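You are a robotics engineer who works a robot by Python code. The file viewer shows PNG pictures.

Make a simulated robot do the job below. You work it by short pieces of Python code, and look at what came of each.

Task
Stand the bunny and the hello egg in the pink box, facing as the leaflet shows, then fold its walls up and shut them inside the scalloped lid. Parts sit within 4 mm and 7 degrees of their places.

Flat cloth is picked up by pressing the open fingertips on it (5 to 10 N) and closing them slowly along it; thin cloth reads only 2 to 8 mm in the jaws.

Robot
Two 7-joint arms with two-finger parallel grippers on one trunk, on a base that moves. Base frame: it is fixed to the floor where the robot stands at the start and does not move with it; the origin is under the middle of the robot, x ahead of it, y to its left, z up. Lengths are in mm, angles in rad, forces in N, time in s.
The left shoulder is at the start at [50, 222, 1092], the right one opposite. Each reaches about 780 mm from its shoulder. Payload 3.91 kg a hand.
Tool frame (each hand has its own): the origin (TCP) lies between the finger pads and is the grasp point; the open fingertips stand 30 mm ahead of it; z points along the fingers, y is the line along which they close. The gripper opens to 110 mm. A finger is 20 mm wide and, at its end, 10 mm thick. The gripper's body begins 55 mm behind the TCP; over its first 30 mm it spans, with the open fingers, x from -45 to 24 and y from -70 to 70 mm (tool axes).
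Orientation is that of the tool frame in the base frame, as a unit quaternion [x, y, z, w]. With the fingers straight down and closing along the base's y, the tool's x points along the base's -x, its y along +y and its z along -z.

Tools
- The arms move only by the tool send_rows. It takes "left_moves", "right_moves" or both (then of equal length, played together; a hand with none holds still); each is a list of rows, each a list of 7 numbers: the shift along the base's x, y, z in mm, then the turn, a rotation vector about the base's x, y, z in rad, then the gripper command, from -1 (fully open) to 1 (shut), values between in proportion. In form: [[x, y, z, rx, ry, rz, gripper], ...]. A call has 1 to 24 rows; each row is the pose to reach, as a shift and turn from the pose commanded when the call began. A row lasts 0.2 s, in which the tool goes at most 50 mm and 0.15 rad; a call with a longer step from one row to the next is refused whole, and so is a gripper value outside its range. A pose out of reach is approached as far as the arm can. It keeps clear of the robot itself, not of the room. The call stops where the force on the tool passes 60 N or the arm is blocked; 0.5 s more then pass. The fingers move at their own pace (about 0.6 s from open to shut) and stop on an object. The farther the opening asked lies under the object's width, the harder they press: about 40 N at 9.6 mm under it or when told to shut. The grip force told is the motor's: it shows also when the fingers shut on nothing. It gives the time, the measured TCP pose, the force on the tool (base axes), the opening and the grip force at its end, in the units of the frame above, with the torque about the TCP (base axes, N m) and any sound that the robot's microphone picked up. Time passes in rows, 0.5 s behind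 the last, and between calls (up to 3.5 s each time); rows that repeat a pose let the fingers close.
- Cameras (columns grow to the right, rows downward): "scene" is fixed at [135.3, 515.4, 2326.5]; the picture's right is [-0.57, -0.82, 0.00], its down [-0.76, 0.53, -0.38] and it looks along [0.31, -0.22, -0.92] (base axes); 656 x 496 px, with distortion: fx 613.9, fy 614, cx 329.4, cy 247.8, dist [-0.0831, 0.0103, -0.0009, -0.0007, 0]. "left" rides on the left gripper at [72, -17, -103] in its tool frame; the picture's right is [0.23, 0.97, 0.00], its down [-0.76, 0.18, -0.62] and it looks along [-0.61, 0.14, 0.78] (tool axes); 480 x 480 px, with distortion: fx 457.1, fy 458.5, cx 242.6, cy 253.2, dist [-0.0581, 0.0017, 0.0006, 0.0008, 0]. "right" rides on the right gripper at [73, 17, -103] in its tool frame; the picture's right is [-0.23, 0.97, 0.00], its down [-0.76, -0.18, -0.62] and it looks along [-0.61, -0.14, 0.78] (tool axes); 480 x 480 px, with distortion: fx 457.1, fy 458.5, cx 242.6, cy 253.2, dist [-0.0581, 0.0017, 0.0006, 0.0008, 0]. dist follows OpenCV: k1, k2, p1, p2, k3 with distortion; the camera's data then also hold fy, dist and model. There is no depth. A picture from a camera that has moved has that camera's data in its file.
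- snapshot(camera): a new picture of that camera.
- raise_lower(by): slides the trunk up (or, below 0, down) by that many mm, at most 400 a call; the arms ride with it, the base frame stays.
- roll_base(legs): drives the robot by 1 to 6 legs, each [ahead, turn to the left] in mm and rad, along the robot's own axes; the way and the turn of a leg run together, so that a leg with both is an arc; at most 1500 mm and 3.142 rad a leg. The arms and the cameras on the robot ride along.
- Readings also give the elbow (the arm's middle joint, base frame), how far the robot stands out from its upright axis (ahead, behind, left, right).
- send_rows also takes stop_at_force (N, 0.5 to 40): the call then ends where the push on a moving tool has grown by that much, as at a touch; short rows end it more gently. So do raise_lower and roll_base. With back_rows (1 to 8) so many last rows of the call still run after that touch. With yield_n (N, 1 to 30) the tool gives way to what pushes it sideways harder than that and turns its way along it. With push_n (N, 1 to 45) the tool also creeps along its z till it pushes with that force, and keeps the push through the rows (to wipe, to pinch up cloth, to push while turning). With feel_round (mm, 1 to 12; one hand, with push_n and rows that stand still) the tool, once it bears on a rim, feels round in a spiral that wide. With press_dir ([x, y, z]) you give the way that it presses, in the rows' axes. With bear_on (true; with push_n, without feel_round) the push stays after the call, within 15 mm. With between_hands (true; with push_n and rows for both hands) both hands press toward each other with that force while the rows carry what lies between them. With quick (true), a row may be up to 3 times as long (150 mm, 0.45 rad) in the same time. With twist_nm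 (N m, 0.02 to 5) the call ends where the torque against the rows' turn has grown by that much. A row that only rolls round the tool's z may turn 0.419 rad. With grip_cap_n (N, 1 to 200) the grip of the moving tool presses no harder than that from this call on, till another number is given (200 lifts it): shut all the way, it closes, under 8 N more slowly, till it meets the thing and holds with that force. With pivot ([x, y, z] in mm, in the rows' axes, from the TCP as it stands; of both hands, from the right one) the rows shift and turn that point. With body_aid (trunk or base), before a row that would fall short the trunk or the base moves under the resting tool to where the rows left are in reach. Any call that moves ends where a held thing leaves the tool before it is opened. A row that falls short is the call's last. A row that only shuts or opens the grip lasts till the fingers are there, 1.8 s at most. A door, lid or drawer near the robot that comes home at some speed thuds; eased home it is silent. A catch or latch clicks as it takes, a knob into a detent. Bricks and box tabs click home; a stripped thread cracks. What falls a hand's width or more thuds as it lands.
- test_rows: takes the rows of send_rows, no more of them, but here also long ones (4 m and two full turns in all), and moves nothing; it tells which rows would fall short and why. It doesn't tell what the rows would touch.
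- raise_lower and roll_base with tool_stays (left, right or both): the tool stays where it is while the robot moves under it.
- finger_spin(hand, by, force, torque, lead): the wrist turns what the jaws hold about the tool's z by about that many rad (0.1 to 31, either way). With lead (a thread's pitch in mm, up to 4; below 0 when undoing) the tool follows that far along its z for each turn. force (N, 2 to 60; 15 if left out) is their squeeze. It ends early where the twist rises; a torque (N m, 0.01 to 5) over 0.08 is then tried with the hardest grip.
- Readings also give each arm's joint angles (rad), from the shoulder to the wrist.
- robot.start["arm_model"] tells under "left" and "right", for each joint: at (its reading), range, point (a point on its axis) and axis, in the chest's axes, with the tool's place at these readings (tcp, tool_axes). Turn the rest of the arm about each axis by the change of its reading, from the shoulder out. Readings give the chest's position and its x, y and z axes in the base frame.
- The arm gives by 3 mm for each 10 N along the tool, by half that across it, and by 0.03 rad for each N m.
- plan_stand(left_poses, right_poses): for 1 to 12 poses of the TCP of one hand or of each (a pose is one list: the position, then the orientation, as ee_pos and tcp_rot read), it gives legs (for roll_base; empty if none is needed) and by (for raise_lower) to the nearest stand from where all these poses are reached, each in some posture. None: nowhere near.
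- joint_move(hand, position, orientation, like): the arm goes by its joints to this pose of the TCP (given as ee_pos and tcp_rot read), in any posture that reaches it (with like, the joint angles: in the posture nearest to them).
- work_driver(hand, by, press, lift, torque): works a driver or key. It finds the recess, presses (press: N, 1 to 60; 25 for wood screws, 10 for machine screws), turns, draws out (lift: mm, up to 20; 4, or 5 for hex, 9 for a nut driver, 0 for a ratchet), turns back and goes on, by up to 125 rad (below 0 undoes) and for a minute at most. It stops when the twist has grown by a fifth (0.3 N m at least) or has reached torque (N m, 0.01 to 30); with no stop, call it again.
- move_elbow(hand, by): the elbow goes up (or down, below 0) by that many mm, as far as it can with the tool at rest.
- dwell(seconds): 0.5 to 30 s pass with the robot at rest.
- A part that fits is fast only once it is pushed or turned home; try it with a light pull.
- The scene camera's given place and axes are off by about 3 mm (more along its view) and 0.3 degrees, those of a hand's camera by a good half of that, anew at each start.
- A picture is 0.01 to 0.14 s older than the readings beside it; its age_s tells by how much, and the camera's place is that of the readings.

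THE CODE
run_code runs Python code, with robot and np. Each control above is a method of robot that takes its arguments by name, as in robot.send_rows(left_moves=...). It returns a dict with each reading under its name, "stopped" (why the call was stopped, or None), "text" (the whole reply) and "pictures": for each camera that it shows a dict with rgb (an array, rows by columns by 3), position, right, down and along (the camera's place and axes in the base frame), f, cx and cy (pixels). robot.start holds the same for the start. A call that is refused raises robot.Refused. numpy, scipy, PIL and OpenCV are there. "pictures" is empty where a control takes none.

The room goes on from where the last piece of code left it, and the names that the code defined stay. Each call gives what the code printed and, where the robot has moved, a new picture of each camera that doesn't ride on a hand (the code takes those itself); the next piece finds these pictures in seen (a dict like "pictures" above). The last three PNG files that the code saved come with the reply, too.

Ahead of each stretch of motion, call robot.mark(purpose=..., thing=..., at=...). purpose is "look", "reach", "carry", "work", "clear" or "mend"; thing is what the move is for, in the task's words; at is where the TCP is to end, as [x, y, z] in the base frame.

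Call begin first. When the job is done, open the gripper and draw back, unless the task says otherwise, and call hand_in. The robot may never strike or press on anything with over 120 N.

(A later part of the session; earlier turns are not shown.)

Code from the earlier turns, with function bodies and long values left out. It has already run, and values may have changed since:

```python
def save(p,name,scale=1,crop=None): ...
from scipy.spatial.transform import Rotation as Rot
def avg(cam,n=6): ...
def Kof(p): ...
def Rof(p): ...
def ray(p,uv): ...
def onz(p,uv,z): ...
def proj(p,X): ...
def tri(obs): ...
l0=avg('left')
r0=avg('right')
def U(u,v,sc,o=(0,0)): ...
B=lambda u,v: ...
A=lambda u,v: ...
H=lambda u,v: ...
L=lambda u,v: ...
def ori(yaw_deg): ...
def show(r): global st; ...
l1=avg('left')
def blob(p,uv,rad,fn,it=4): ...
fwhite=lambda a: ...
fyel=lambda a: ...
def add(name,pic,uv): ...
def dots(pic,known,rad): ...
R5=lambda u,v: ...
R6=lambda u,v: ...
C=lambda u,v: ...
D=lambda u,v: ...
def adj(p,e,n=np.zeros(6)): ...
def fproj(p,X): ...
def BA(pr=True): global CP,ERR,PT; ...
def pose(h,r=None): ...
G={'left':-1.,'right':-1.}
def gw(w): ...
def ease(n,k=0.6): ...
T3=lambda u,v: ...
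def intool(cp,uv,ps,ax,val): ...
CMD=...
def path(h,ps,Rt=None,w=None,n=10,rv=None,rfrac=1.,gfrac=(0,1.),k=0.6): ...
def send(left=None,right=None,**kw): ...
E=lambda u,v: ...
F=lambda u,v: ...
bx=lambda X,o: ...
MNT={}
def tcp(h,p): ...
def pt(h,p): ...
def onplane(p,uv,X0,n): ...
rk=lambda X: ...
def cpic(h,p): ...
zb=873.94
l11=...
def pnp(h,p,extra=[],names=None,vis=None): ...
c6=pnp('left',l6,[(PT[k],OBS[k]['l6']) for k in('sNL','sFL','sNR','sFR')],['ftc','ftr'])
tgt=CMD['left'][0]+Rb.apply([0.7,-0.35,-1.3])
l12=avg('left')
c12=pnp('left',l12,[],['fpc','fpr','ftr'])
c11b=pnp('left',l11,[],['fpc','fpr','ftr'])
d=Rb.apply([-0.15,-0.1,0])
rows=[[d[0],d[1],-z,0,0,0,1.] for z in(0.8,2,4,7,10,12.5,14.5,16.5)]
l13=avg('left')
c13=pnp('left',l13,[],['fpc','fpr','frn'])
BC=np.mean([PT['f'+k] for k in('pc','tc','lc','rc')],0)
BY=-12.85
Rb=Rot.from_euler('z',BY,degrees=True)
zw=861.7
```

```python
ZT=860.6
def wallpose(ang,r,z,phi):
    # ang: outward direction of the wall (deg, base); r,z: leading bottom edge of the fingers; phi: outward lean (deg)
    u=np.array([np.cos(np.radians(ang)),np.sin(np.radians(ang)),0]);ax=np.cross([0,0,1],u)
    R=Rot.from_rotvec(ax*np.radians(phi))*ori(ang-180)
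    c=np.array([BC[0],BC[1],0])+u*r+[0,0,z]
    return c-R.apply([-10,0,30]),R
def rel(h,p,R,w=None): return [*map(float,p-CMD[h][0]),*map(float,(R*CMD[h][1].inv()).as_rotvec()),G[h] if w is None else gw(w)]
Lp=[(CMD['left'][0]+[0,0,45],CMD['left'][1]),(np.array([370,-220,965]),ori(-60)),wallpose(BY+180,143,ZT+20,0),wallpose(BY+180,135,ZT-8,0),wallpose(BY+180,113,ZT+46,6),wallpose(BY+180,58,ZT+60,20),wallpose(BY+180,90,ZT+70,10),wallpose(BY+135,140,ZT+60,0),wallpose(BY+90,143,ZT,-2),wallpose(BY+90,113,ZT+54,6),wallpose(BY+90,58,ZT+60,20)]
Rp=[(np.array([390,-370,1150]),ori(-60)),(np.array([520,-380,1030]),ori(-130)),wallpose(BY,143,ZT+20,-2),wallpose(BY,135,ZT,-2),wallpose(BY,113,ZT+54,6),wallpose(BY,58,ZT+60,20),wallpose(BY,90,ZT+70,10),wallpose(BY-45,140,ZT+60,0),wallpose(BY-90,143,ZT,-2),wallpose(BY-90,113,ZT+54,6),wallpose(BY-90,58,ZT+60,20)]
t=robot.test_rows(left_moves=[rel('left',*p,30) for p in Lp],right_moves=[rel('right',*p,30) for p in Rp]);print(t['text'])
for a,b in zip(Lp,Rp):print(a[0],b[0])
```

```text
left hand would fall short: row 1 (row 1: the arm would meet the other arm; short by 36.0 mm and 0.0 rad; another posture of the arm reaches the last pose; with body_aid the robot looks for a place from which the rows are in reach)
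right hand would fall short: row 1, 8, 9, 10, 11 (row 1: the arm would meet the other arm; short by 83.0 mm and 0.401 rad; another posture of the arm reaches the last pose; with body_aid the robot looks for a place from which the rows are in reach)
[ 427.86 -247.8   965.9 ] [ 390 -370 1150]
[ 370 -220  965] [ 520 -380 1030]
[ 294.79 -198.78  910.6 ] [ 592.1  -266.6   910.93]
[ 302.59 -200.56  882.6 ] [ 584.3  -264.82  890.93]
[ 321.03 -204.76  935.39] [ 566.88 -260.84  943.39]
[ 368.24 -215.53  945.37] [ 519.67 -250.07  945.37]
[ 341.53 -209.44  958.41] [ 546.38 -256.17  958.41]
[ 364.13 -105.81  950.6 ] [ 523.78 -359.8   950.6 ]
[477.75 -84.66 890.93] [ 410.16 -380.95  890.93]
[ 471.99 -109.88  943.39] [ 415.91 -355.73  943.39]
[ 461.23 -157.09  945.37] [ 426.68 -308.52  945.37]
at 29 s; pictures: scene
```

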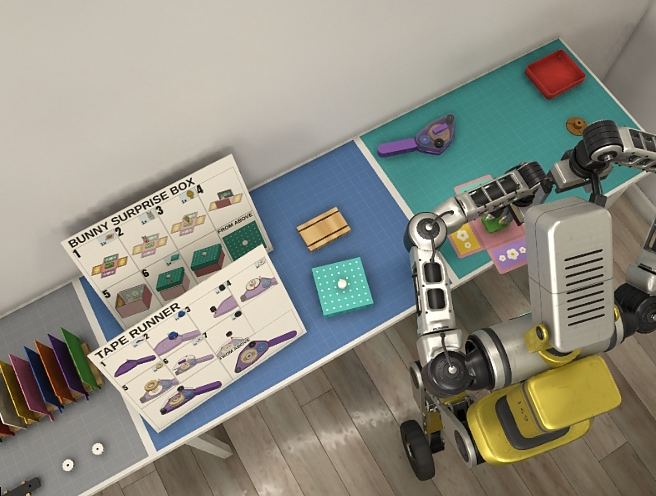

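```python
import copy
sv=(copy.deepcopy(CMD),dict(G))
p=CMD['left'][0].copy()
L1=[[0,0,1.5,0,0,0,gw(13)]];G['left']=gw(13)
L1+=path('left',[p+[0,0,42]],n=4)
R1=path('right',[[345,-370,1185]],ori(-35),w=70,n=5)
pl,Rl=wallpose(BY+180,143,ZT+15,0);pr,Rr_=wallpose(BY,143,ZT+15,-2)
for h,rw in(('left',L1),('right',R1)): CMD[h]=[CMD[h][0]+rw[-1][:3],Rot.from_rotvec(rw[-1][3:6])*CMD[h][1]];G[h]=rw[-1][6]
L2=path('left',[[370,-222,962],[310,-201,935],pl],Rl,w=30,n=20,k=0.4)
R2=path('right',[[470,-400,1080],[570,-330,985],pr],Rr_,w=30,n=20,k=0.15)
ab=lambda h,rw:[(CMD[h][0]+r[:3],Rot.from_rotvec(r[3:6])*CMD[h][1],55*(1-r[6])) for r in rw]
a2,b2=ab('left',L2),ab('right',R2)
CMD,G=copy.deepcopy(sv[0]),dict(sv[1])
t=robot.test_rows(left_moves=L1+[rel('left',*q) for q in a2[1:]],right_moves=R1+[rel('right',*q) for q in b2[1:]]);print(t['text'])
```

```text
every row is in reach
at 29 s; pictures: scene
```

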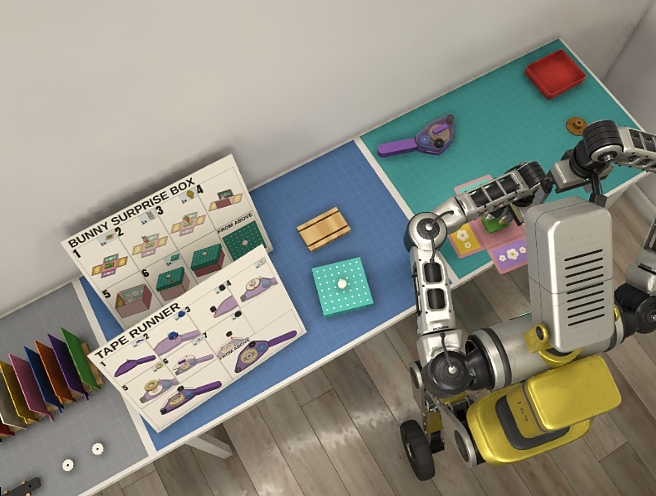

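```python
robot.mark(purpose='clear',thing='hello egg',at=list(CMD['left'][0]+[0,0,42]))
r=send(left=[[0,0,0,0,0,0,gw(13)]]+L1,right=[[0,0,0,0,0,0,-1.]]+R1)
if not r['stopped'] and r['left_gripper_width']>8:
    robot.mark(purpose='reach',thing='front and back walls of the pink box',at=list(pr))
    send(left=L2,right=R2)
l14=avg('left');r14=avg('right');save(l14,'l.png',3);save(r14,'r.png',3)
```

```text
t 31.0 stopped None
left [ 426.7 -247.1  963.2] ypr [-102.82   -0.14    0.18] F [ 1. -1.  0.] T [-0.02  0.01 -0.01] w 13.0 gf 0.0 
   q [ 1.7  -0.15 -1.51  1.28  1.68 -1.64 -0.06] el [ 454.5   39.4 1131.3]
right [ 344.7 -369.4 1184.6] ypr [-35.02   0.14   0.44] F [1.3 0.8 0.4] T [-0.02 -0.01  0.01] w 70.3 gf 0.0 
   q [ 2.46  0.93 -1.76  1.7  -0.95  2.01 -1.97] el [ 119.3 -492.2 1240.7]
>> left joints allow a turn about the tool's z of: [2.793, -3.142]
>> right joints allow a turn about the tool's z of: [5.236, -1.047]
cmd left [ 427.86 -247.8   962.9 ]
cmd right [ 345. -370. 1185.]
t 35.7 stopped None
left [ 293.2 -198.5  905.8] ypr [-12.97  -0.2    0.25] F [-0.4  0.6  0.1] T [ 0.01 -0.02  0.  ] w 31.0 gf 0.1 
   q [ 1.68 -0.15 -1.64  1.8   1.66 -1.47  2.01] el [ 457.2   38.1 1124.1]
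right [ 591.1 -265.9  905.1] ypr [167.15   2.1    0.22] F [-0.6  0.1 -0.5] T [0.03 0.01 0.01] w 29.3 gf 0.0 
   q [ 1.9   0.19 -2.2   1.11 -1.03  1.23  0.65] el [ 324.8 -361.8 1177. ]
>> left joints allow a turn about the tool's z of: [4.887, -1.047]
>> right joints allow a turn about the tool's z of: [2.443, -3.665]
cmd left [ 294.79 -198.78  905.6 ]
cmd right [ 592.1  -266.6   905.93]
at 36 s; pictures: scene, l.png, r.png
```

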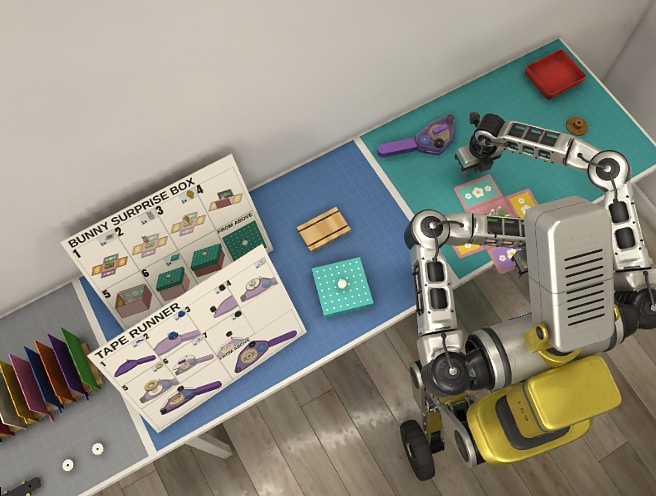

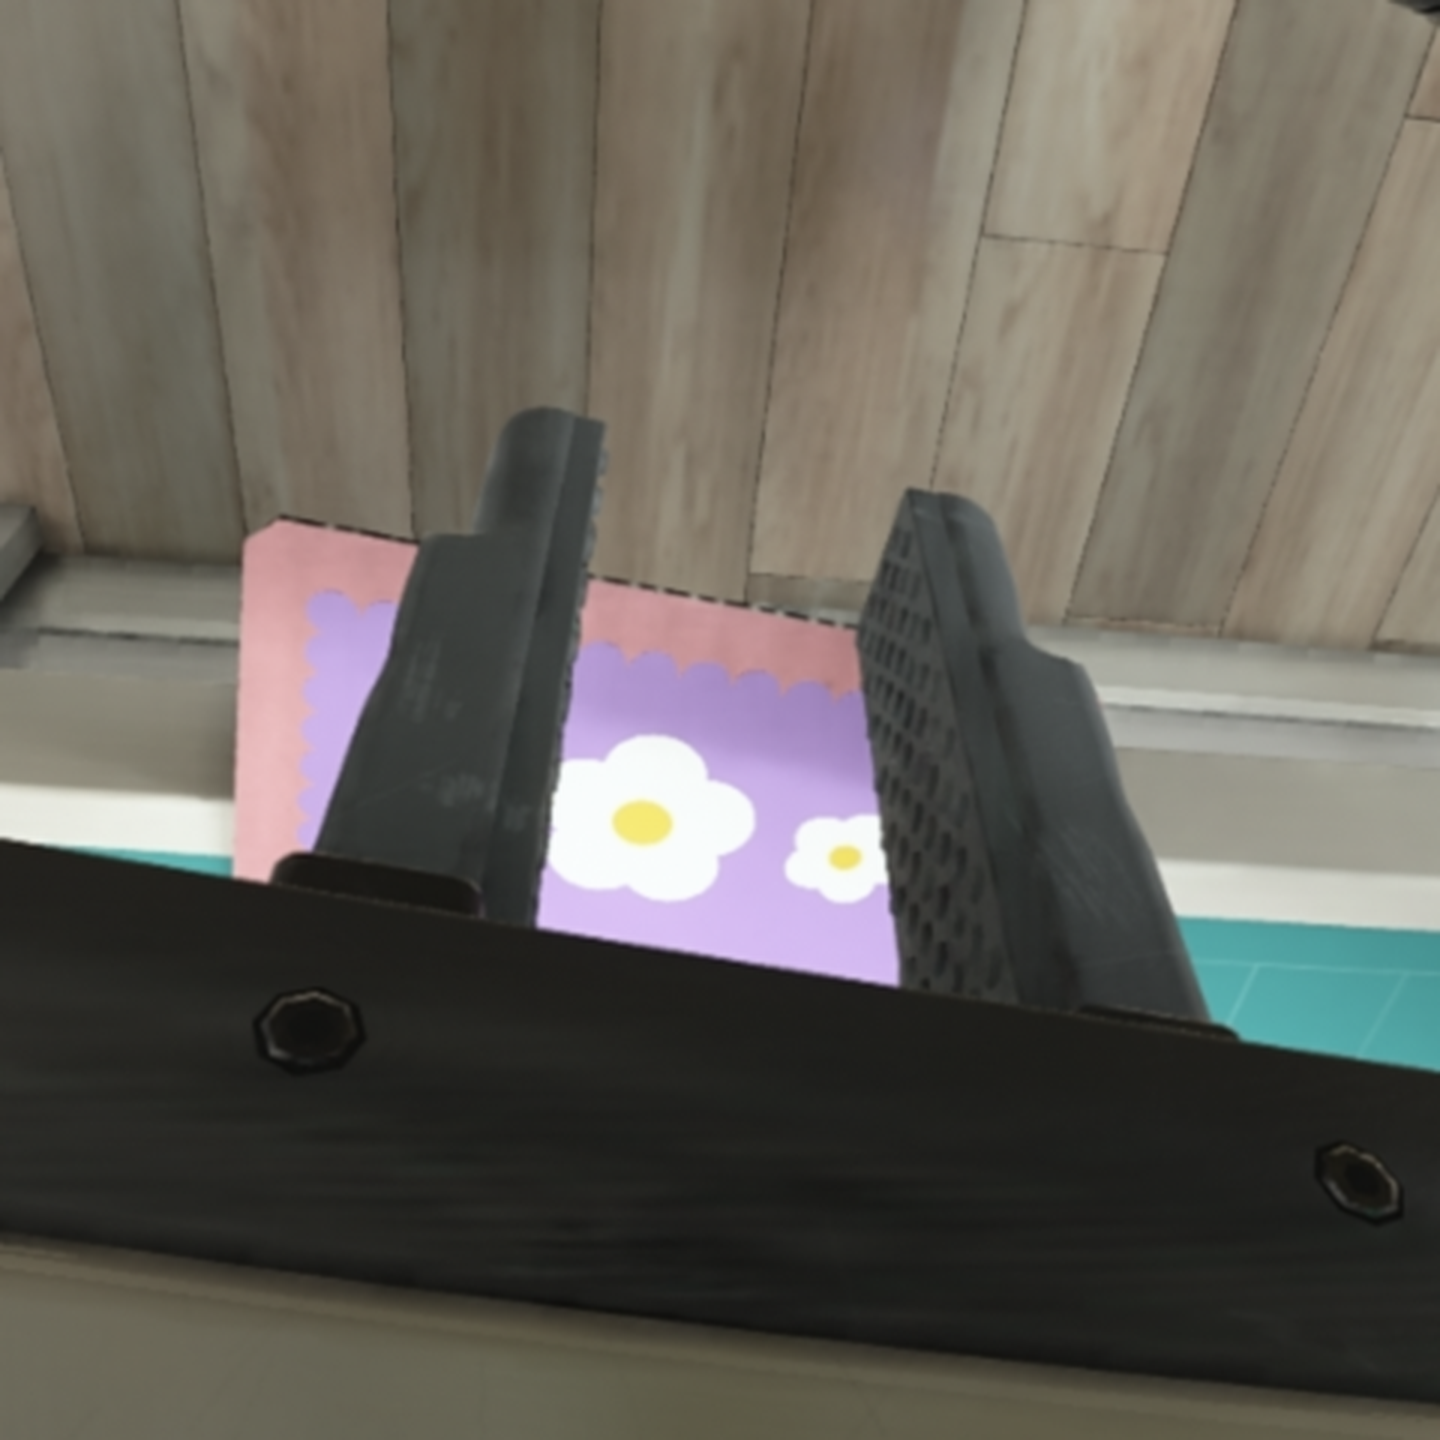

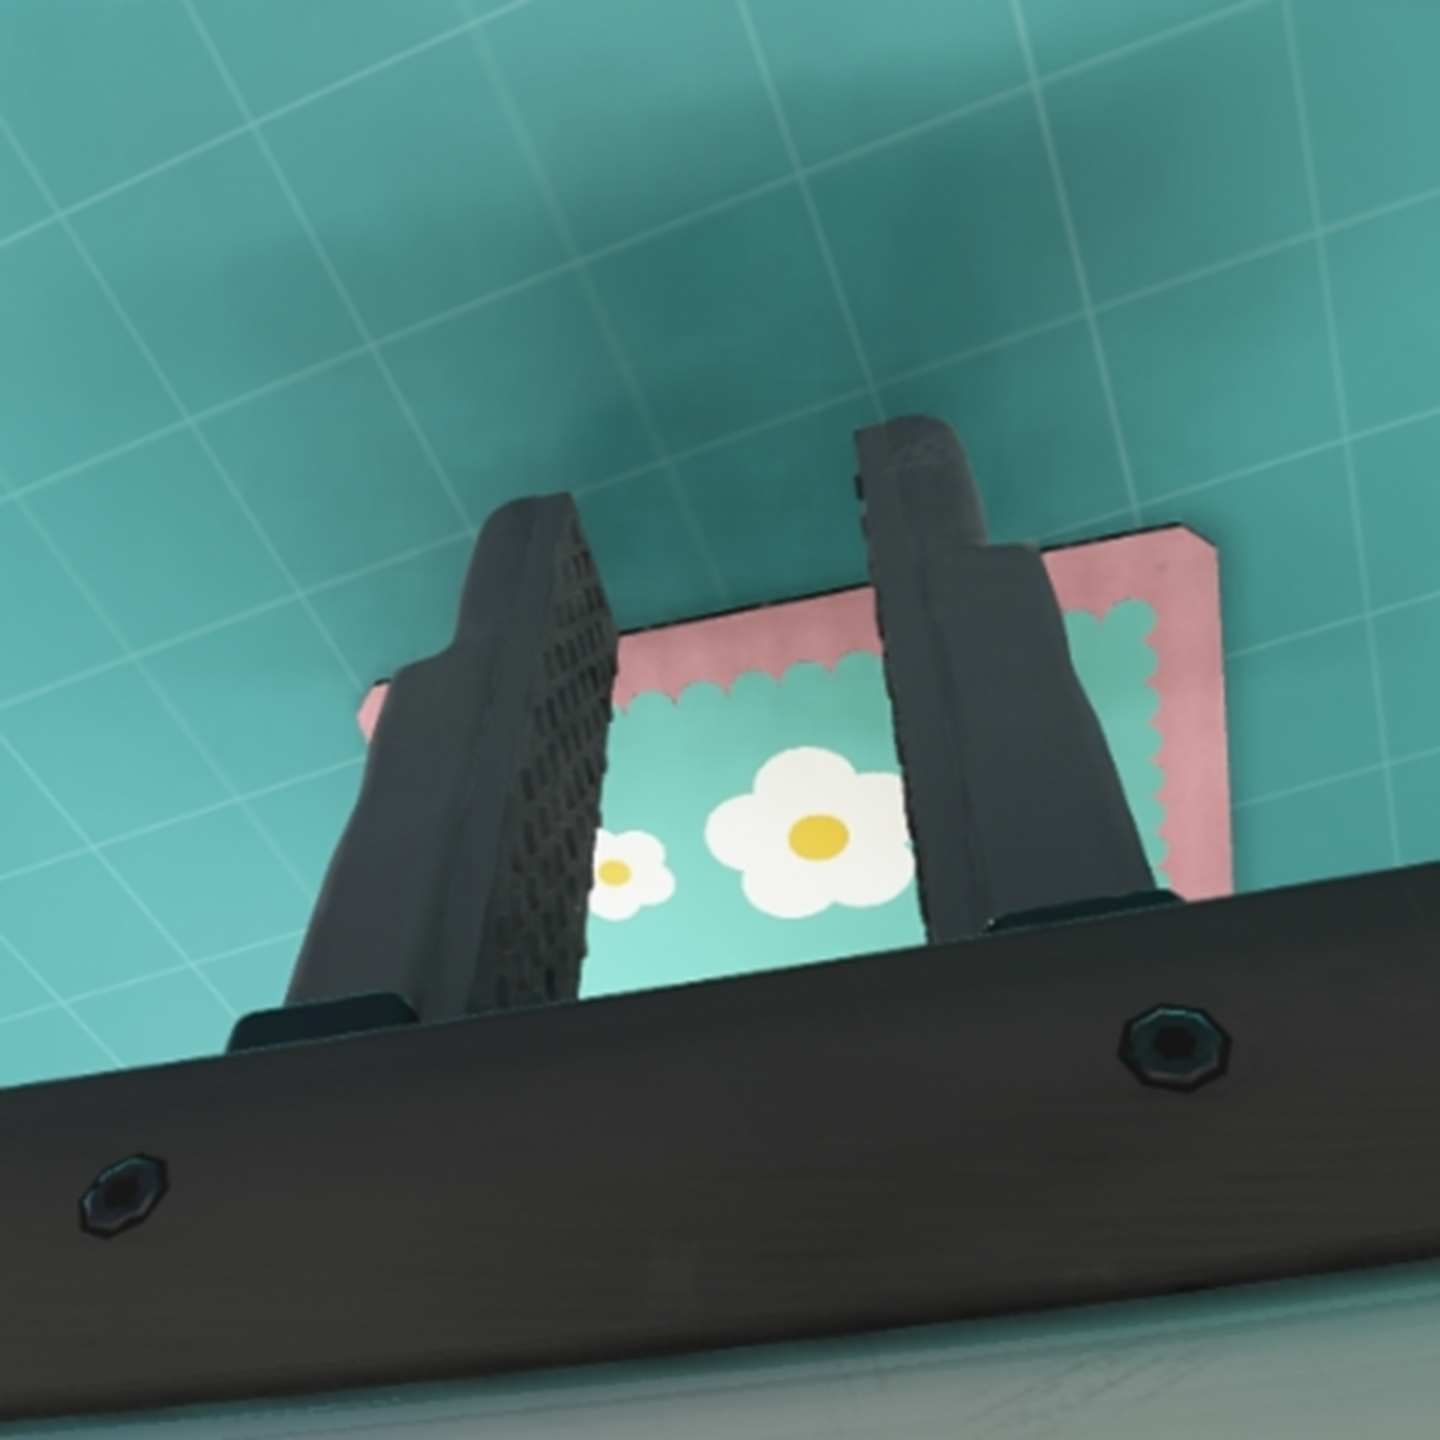

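```python
for h,p,uvs in(('left',l14,[T3(282,520),T3(600,583),T3(850,630)]),('right',r14,[T3(622,637),T3(868,587),T3(1180,526)])):
    for uv in uvs:print(h,bx(onz(cpic(h,p),uv,zw),BC))
pl,Rl=wallpose(BY+180,137,ZT-10,0);pr,Rr_=wallpose(BY,138.5,ZT-2,-2)
robot.mark(purpose='reach',thing='front and back walls of the pink box',at=list(pr))
fr=[.25,.5,.68,.8,.88,.94,1.]
mk=lambda row:[[x*f for x in row[:6]]+[row[6]] for f in fr]
r=send(left=mk(rel('left',pl,Rl)),right=mk(rel('right',pr,Rr_)),stop_at_force=4)
l15=avg('left');r15=avg('right');save(l15,'l.png',6,(150,120,350,300));save(r15,'r.png',6,(150,120,350,300))
```

```text
left [-135.42  -51.95   -0.18]
left [-135.16  -12.79   -0.18]
left [-135.43   19.52   -0.18]
right [136.04  16.09  -0.18]
right [136.14 -15.81  -0.18]
right [136.06 -54.33  -0.18]
t 38.1 stopped stopped in row 7 (right hand): the force on the tool changed by as much as was asked; the commanded pose now lies on the row's line, as far along as the tool got
left [ 299.9 -199.2  879.8] ypr [-13.1   -0.2    0.25] F [ 0.2  1.2 -0.4] T [ 0.03 -0.04 -0.01] w 31.0 gf 0.1 
   q [ 1.64 -0.15 -1.69  1.78  1.61 -1.44  2.  ] el [ 458.3   38.2 1108.8]
right [ 588.1 -265.2  890.2] ypr [167.14   2.2    0.1 ] F [-0.4  0.1  0.3] T [-0.04  0.01  0.01] w 29.3 gf 0.1 
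   q [ 1.88  0.2  -2.21  1.13 -1.05  1.19  0.67] el [ 327.6 -363.2 1166.7]
>> left joints allow a turn about the tool's z of: [4.887, -1.047]
>> right joints allow a turn about the tool's z of: [2.443, -3.665]
>> stopped in row 7 (right hand): the force on the tool changed by as much as was asked; the commanded pose now lies on the row's line, as far along as the tool got
cmd left [ 299.9 -199.2  879.8]
cmd right [ 588.1 -265.2  890.2]
at 38 s; pictures: scene, l.png, r.png
```

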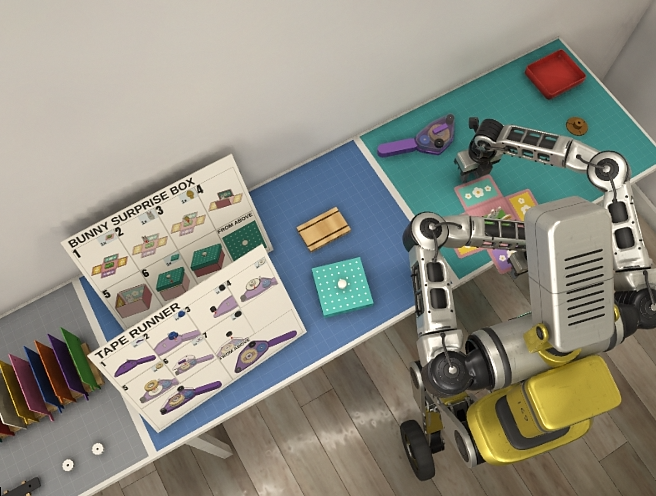

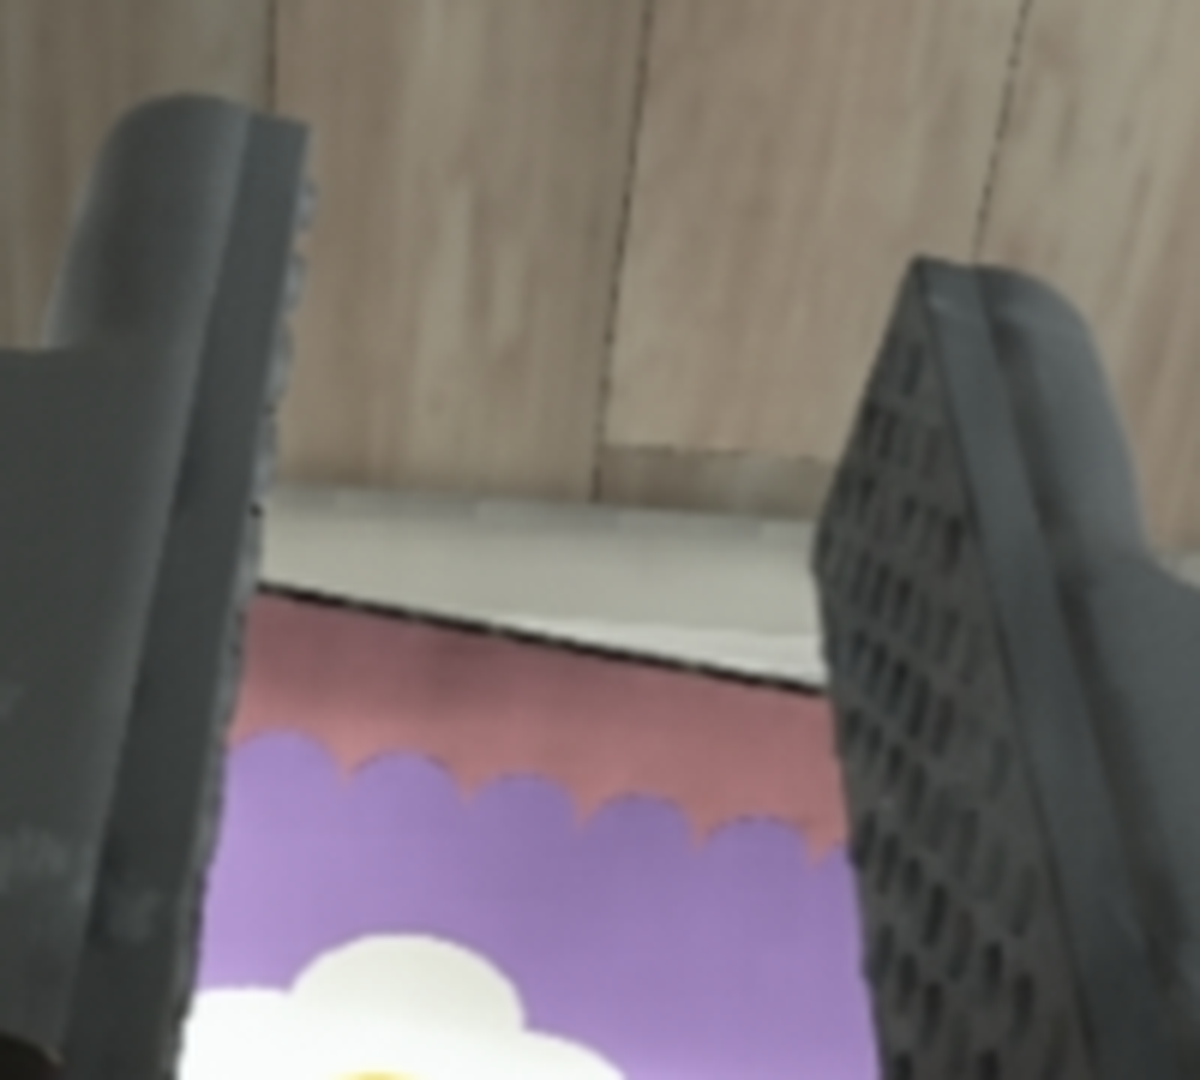

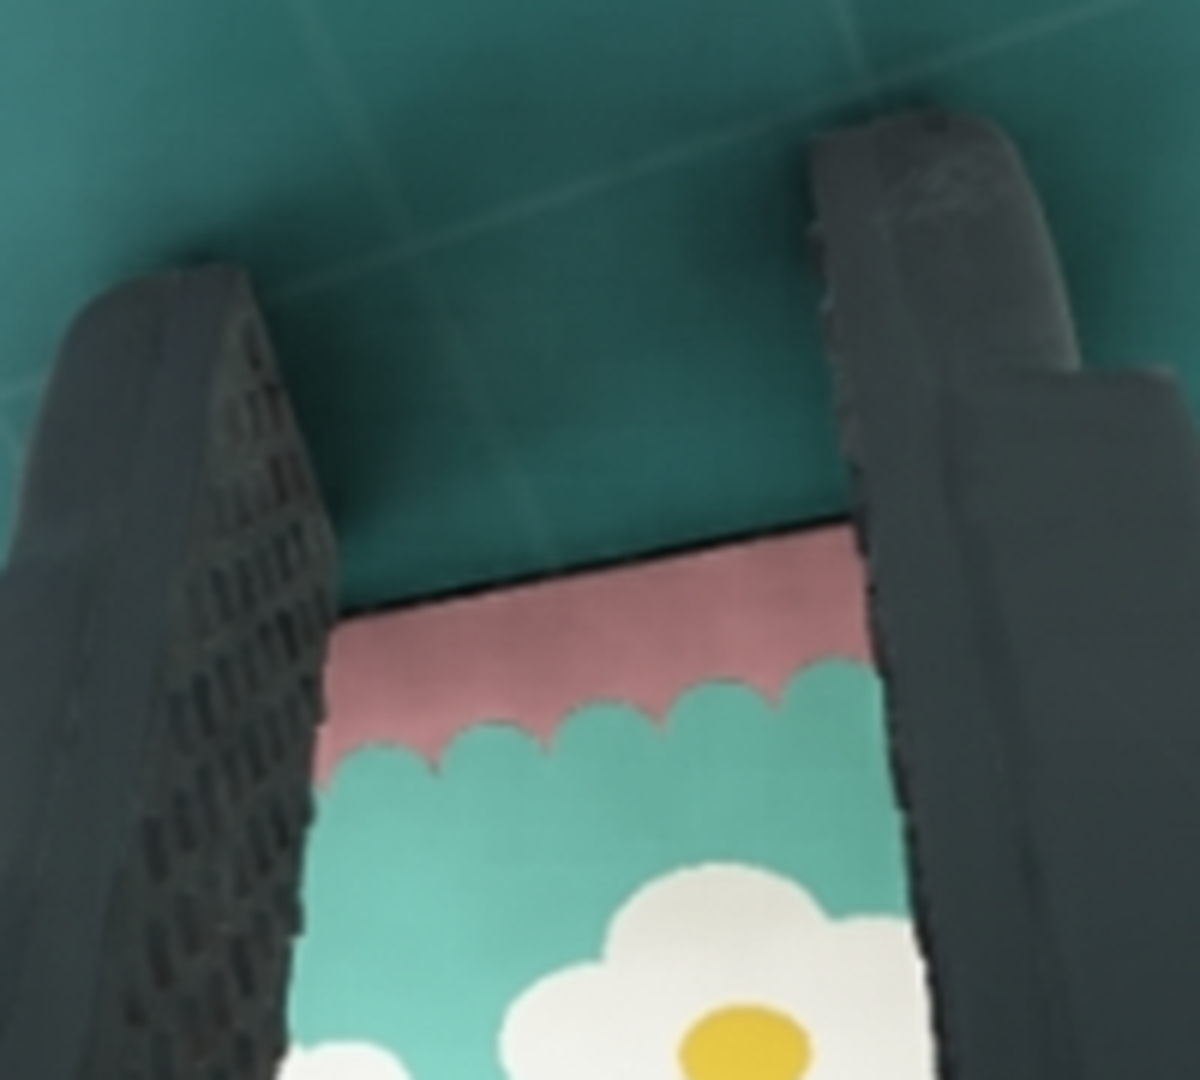

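```python
S6=lambda u,v:U(u,v,6,(150,120))
# camera in the tool frame, tuned so that the fingertips sit symmetrically
def toolcam(h):
    p=dict(l0 if h=='left' else r0);p['position']=MNT[h][0].copy();p['right'],p['down'],p['along']=MNT[h][1].as_matrix().T
    p=adj(p,ERR[h])
    uv=[H(147,228),H(148,335),H(829,377),H(782,466)] if h=='left' else [H(833,231),H(833,340),H(150,379),H(197,468)]
    X=np.array([onz(p,u,30) for u in uv]);print(h,p['position'],X.mean(0));return p
TC={h:toolcam(h) for h in('left','right')}
for uv in[S6(265,592),S6(825,697)]:print('L',onz(TC['left'],uv,18.7))
for uv in[S6(815,530),S6(812,570),S6(915,256)]:print('Lf',onz(TC['left'],uv,30))
for uv in[S6(340,623),S6(850,524)]:print('R',onz(TC['right'],uv,28.7))
for uv in[S6(335,540),S6(338,590),S6(243,263)]:print('Rf',onz(TC['right'],uv,30))
save(l15,'a.png',20,(270,150,330,230))
```

```text
left [  71.15  -18.86 -102.45] [-0.65 -0.27 30.  ]
right [  72.19   16.31 -103.67] [-0.93 -0.7  30.  ]
L [-12.62 -14.87  18.7 ]
L [-12.54  16.22  18.7 ]
Lf [-9.08 15.53 30.  ]
Lf [-11.76  16.14  30.  ]
Lf [ 8.84 15.81 30.  ]
R [-14.48 -17.14  28.7 ]
R [-14.5   13.13  28.7 ]
Rf [ -9.65 -16.15  30.  ]
Rf [-13.05 -16.94  30.  ]
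Rf [  8.59 -16.11  30.  ]
at 38 s; pictures: a.png
```

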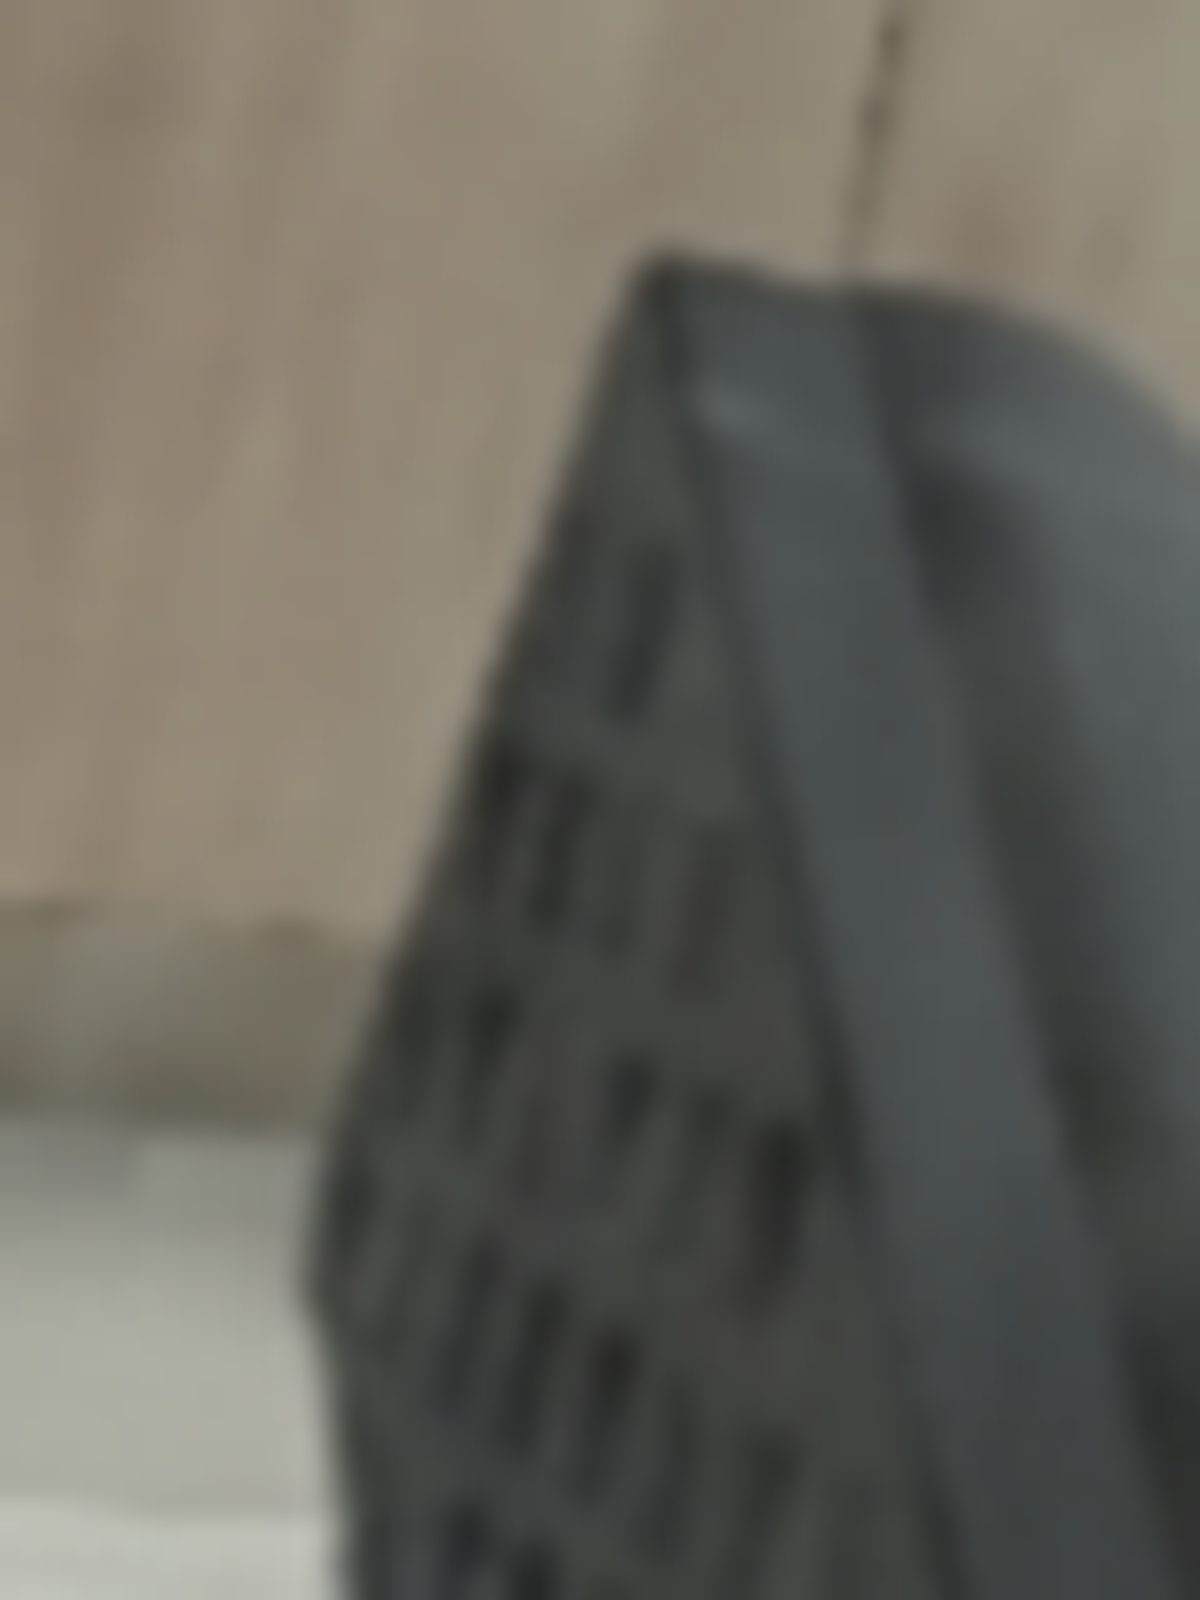

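```python
ux=Rb.apply([1,0,0])
def forces(n=12):
    out=[]
    for _ in range(n):
        t=robot.test_rows(left_moves=[[0,0,0,0,0,0,G['left']]])
        if 'left_wrist_force' not in t: return None
        out.append(np.r_[t['left_wrist_force'],t['right_wrist_force']])
    return np.mean(out,0)
print(forces(2))
robot.mark(purpose='work',thing='front and back walls of the pink box',at=list(CMD['right'][0]-4.6*ux))
Lr=[[*(ux*d),0,0,0,G['left']] for d in(1.2,2.0,2.4,2.7)]
Rw=[[*(-ux*d+[0,0,-z]),0,0,0,G['right']] for d,z in((2,.2),(3.4,.5),(4.1,.6),(4.6,.6))]
r=send(left=Lr,right=Rw)
l16=avg('left');r16=avg('right');save(l16,'l.png',6,(150,120,350,300));save(r16,'r.png',6,(150,120,350,300))
```

```text
None
t 39.2 stopped None
left [ 302.5 -200.7  881. ] ypr [-13.1   -0.2    0.25] F [-1.3  0.2 -0.7] T [-0.01  0.03  0.03] w 31.0 gf 0.1 
   q [ 1.64 -0.15 -1.69  1.78  1.61 -1.44  1.99] el [ 458.3   38.2 1108.8]
right [ 584.1 -264.7  890.3] ypr [167.26   2.2    0.1 ] F [ 0.8 -0.9  2.4] T [ 0.05 -0.04  0.01] w 29.3 gf 0.1 
   q [ 1.89  0.21 -2.21  1.16 -1.06  1.18  0.69] el [ 322.9 -367.4 1171.5]
>> left joints allow a turn about the tool's z of: [4.887, -1.047]
>> right joints allow a turn about the tool's z of: [2.443, -3.665]
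cmd left [ 302.53 -199.8   879.8 ]
cmd right [ 583.62 -264.18  889.6 ]
at 39 s; pictures: scene, l.png, r.png
```

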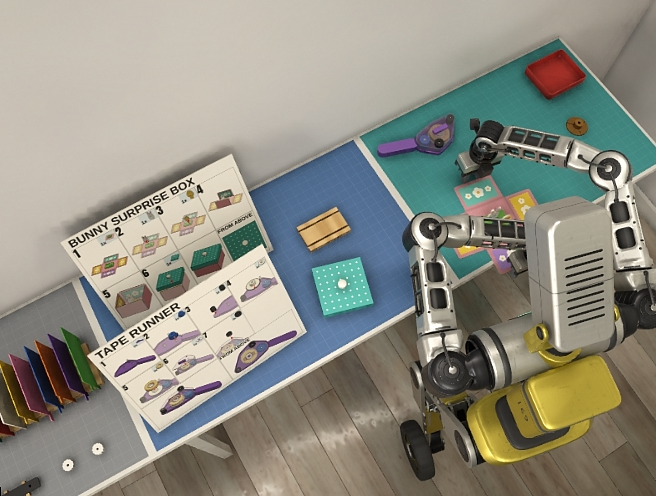

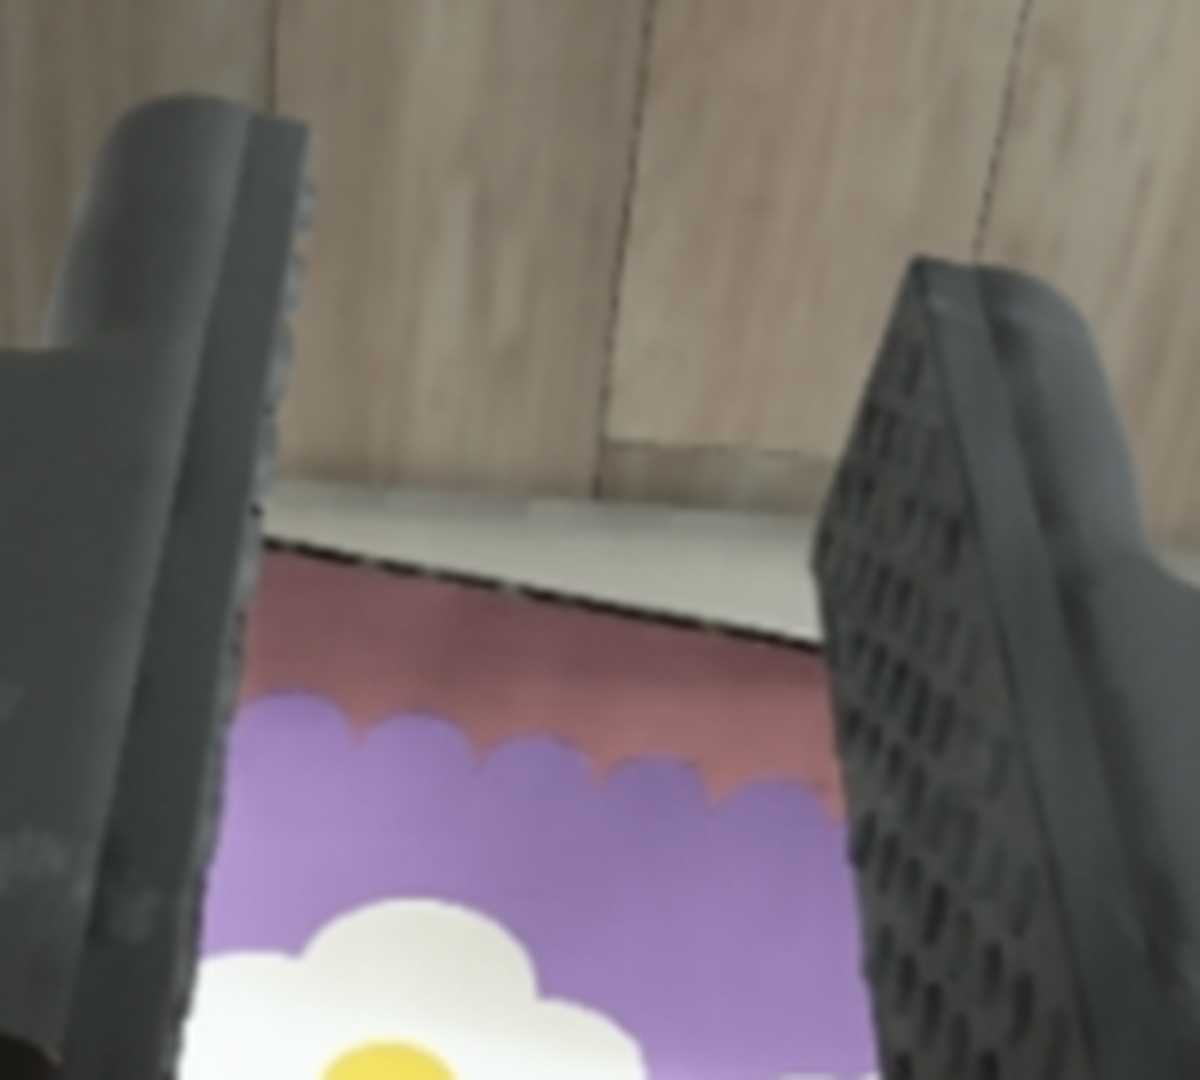

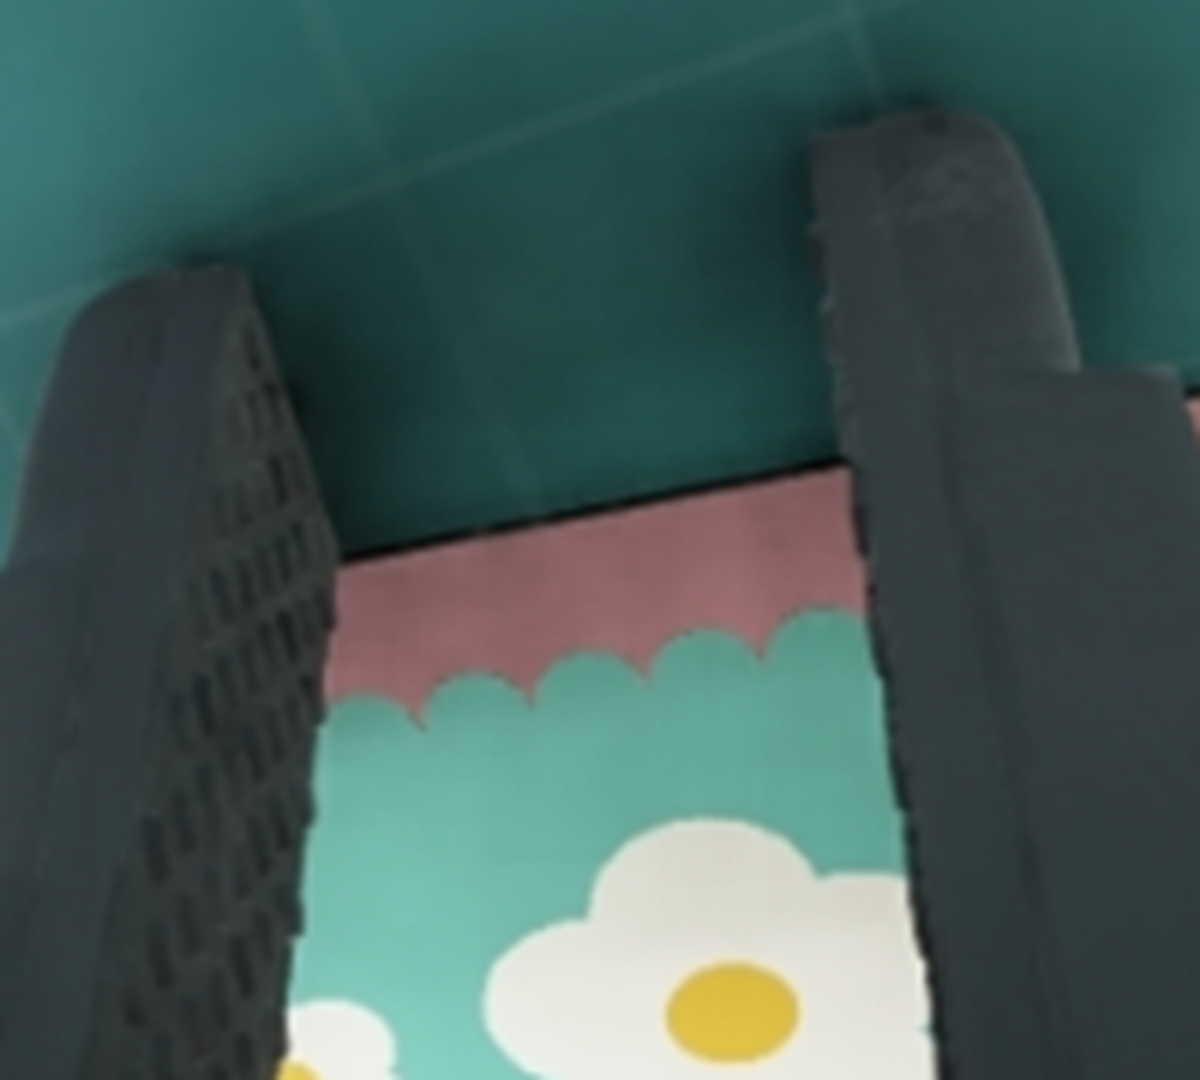

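```python
Lr=[[*(ux*.45),0,0,0,G['left']]]*2
Rw=[[*(-ux*.45),0,0,0,G['right']]]*2
r=send(left=Lr,right=Rw)
print([ (k,v) for k,v in r.items() if 'mean' in k])
l17=avg('left');r17=avg('right');save(l17,'l.png',6,(150,120,350,300));save(r17,'r.png',6,(150,120,350,300))
```

```text
t 39.7 stopped None
left [ 302.4 -200.7  881. ] ypr [-12.97  -0.2    0.25] F [-1.2  0.8 -0.2] T [-0.01  0.02  0.01] w 31.0 gf 0.0 
   q [ 1.64 -0.15 -1.69  1.78  1.61 -1.44  1.99] el [ 458.3   38.2 1108.8]
right [ 584.  -264.6  890.3] ypr [167.26   2.2    0.1 ] F [ 1.9 -0.7  2.1] T [0.05 0.01 0.01] w 29.3 gf 0.0 
   q [ 1.89  0.21 -2.21  1.16 -1.06  1.18  0.69] el [ 322.9 -367.4 1171.5]
>> left joints allow a turn about the tool's z of: [4.887, -1.047]
>> right joints allow a turn about the tool's z of: [2.443, -3.665]
cmd left [ 302.97 -199.9   879.8 ]
cmd right [ 583.18 -264.08  889.6 ]
[]
at 40 s; pictures: scene, l.png, r.png
```

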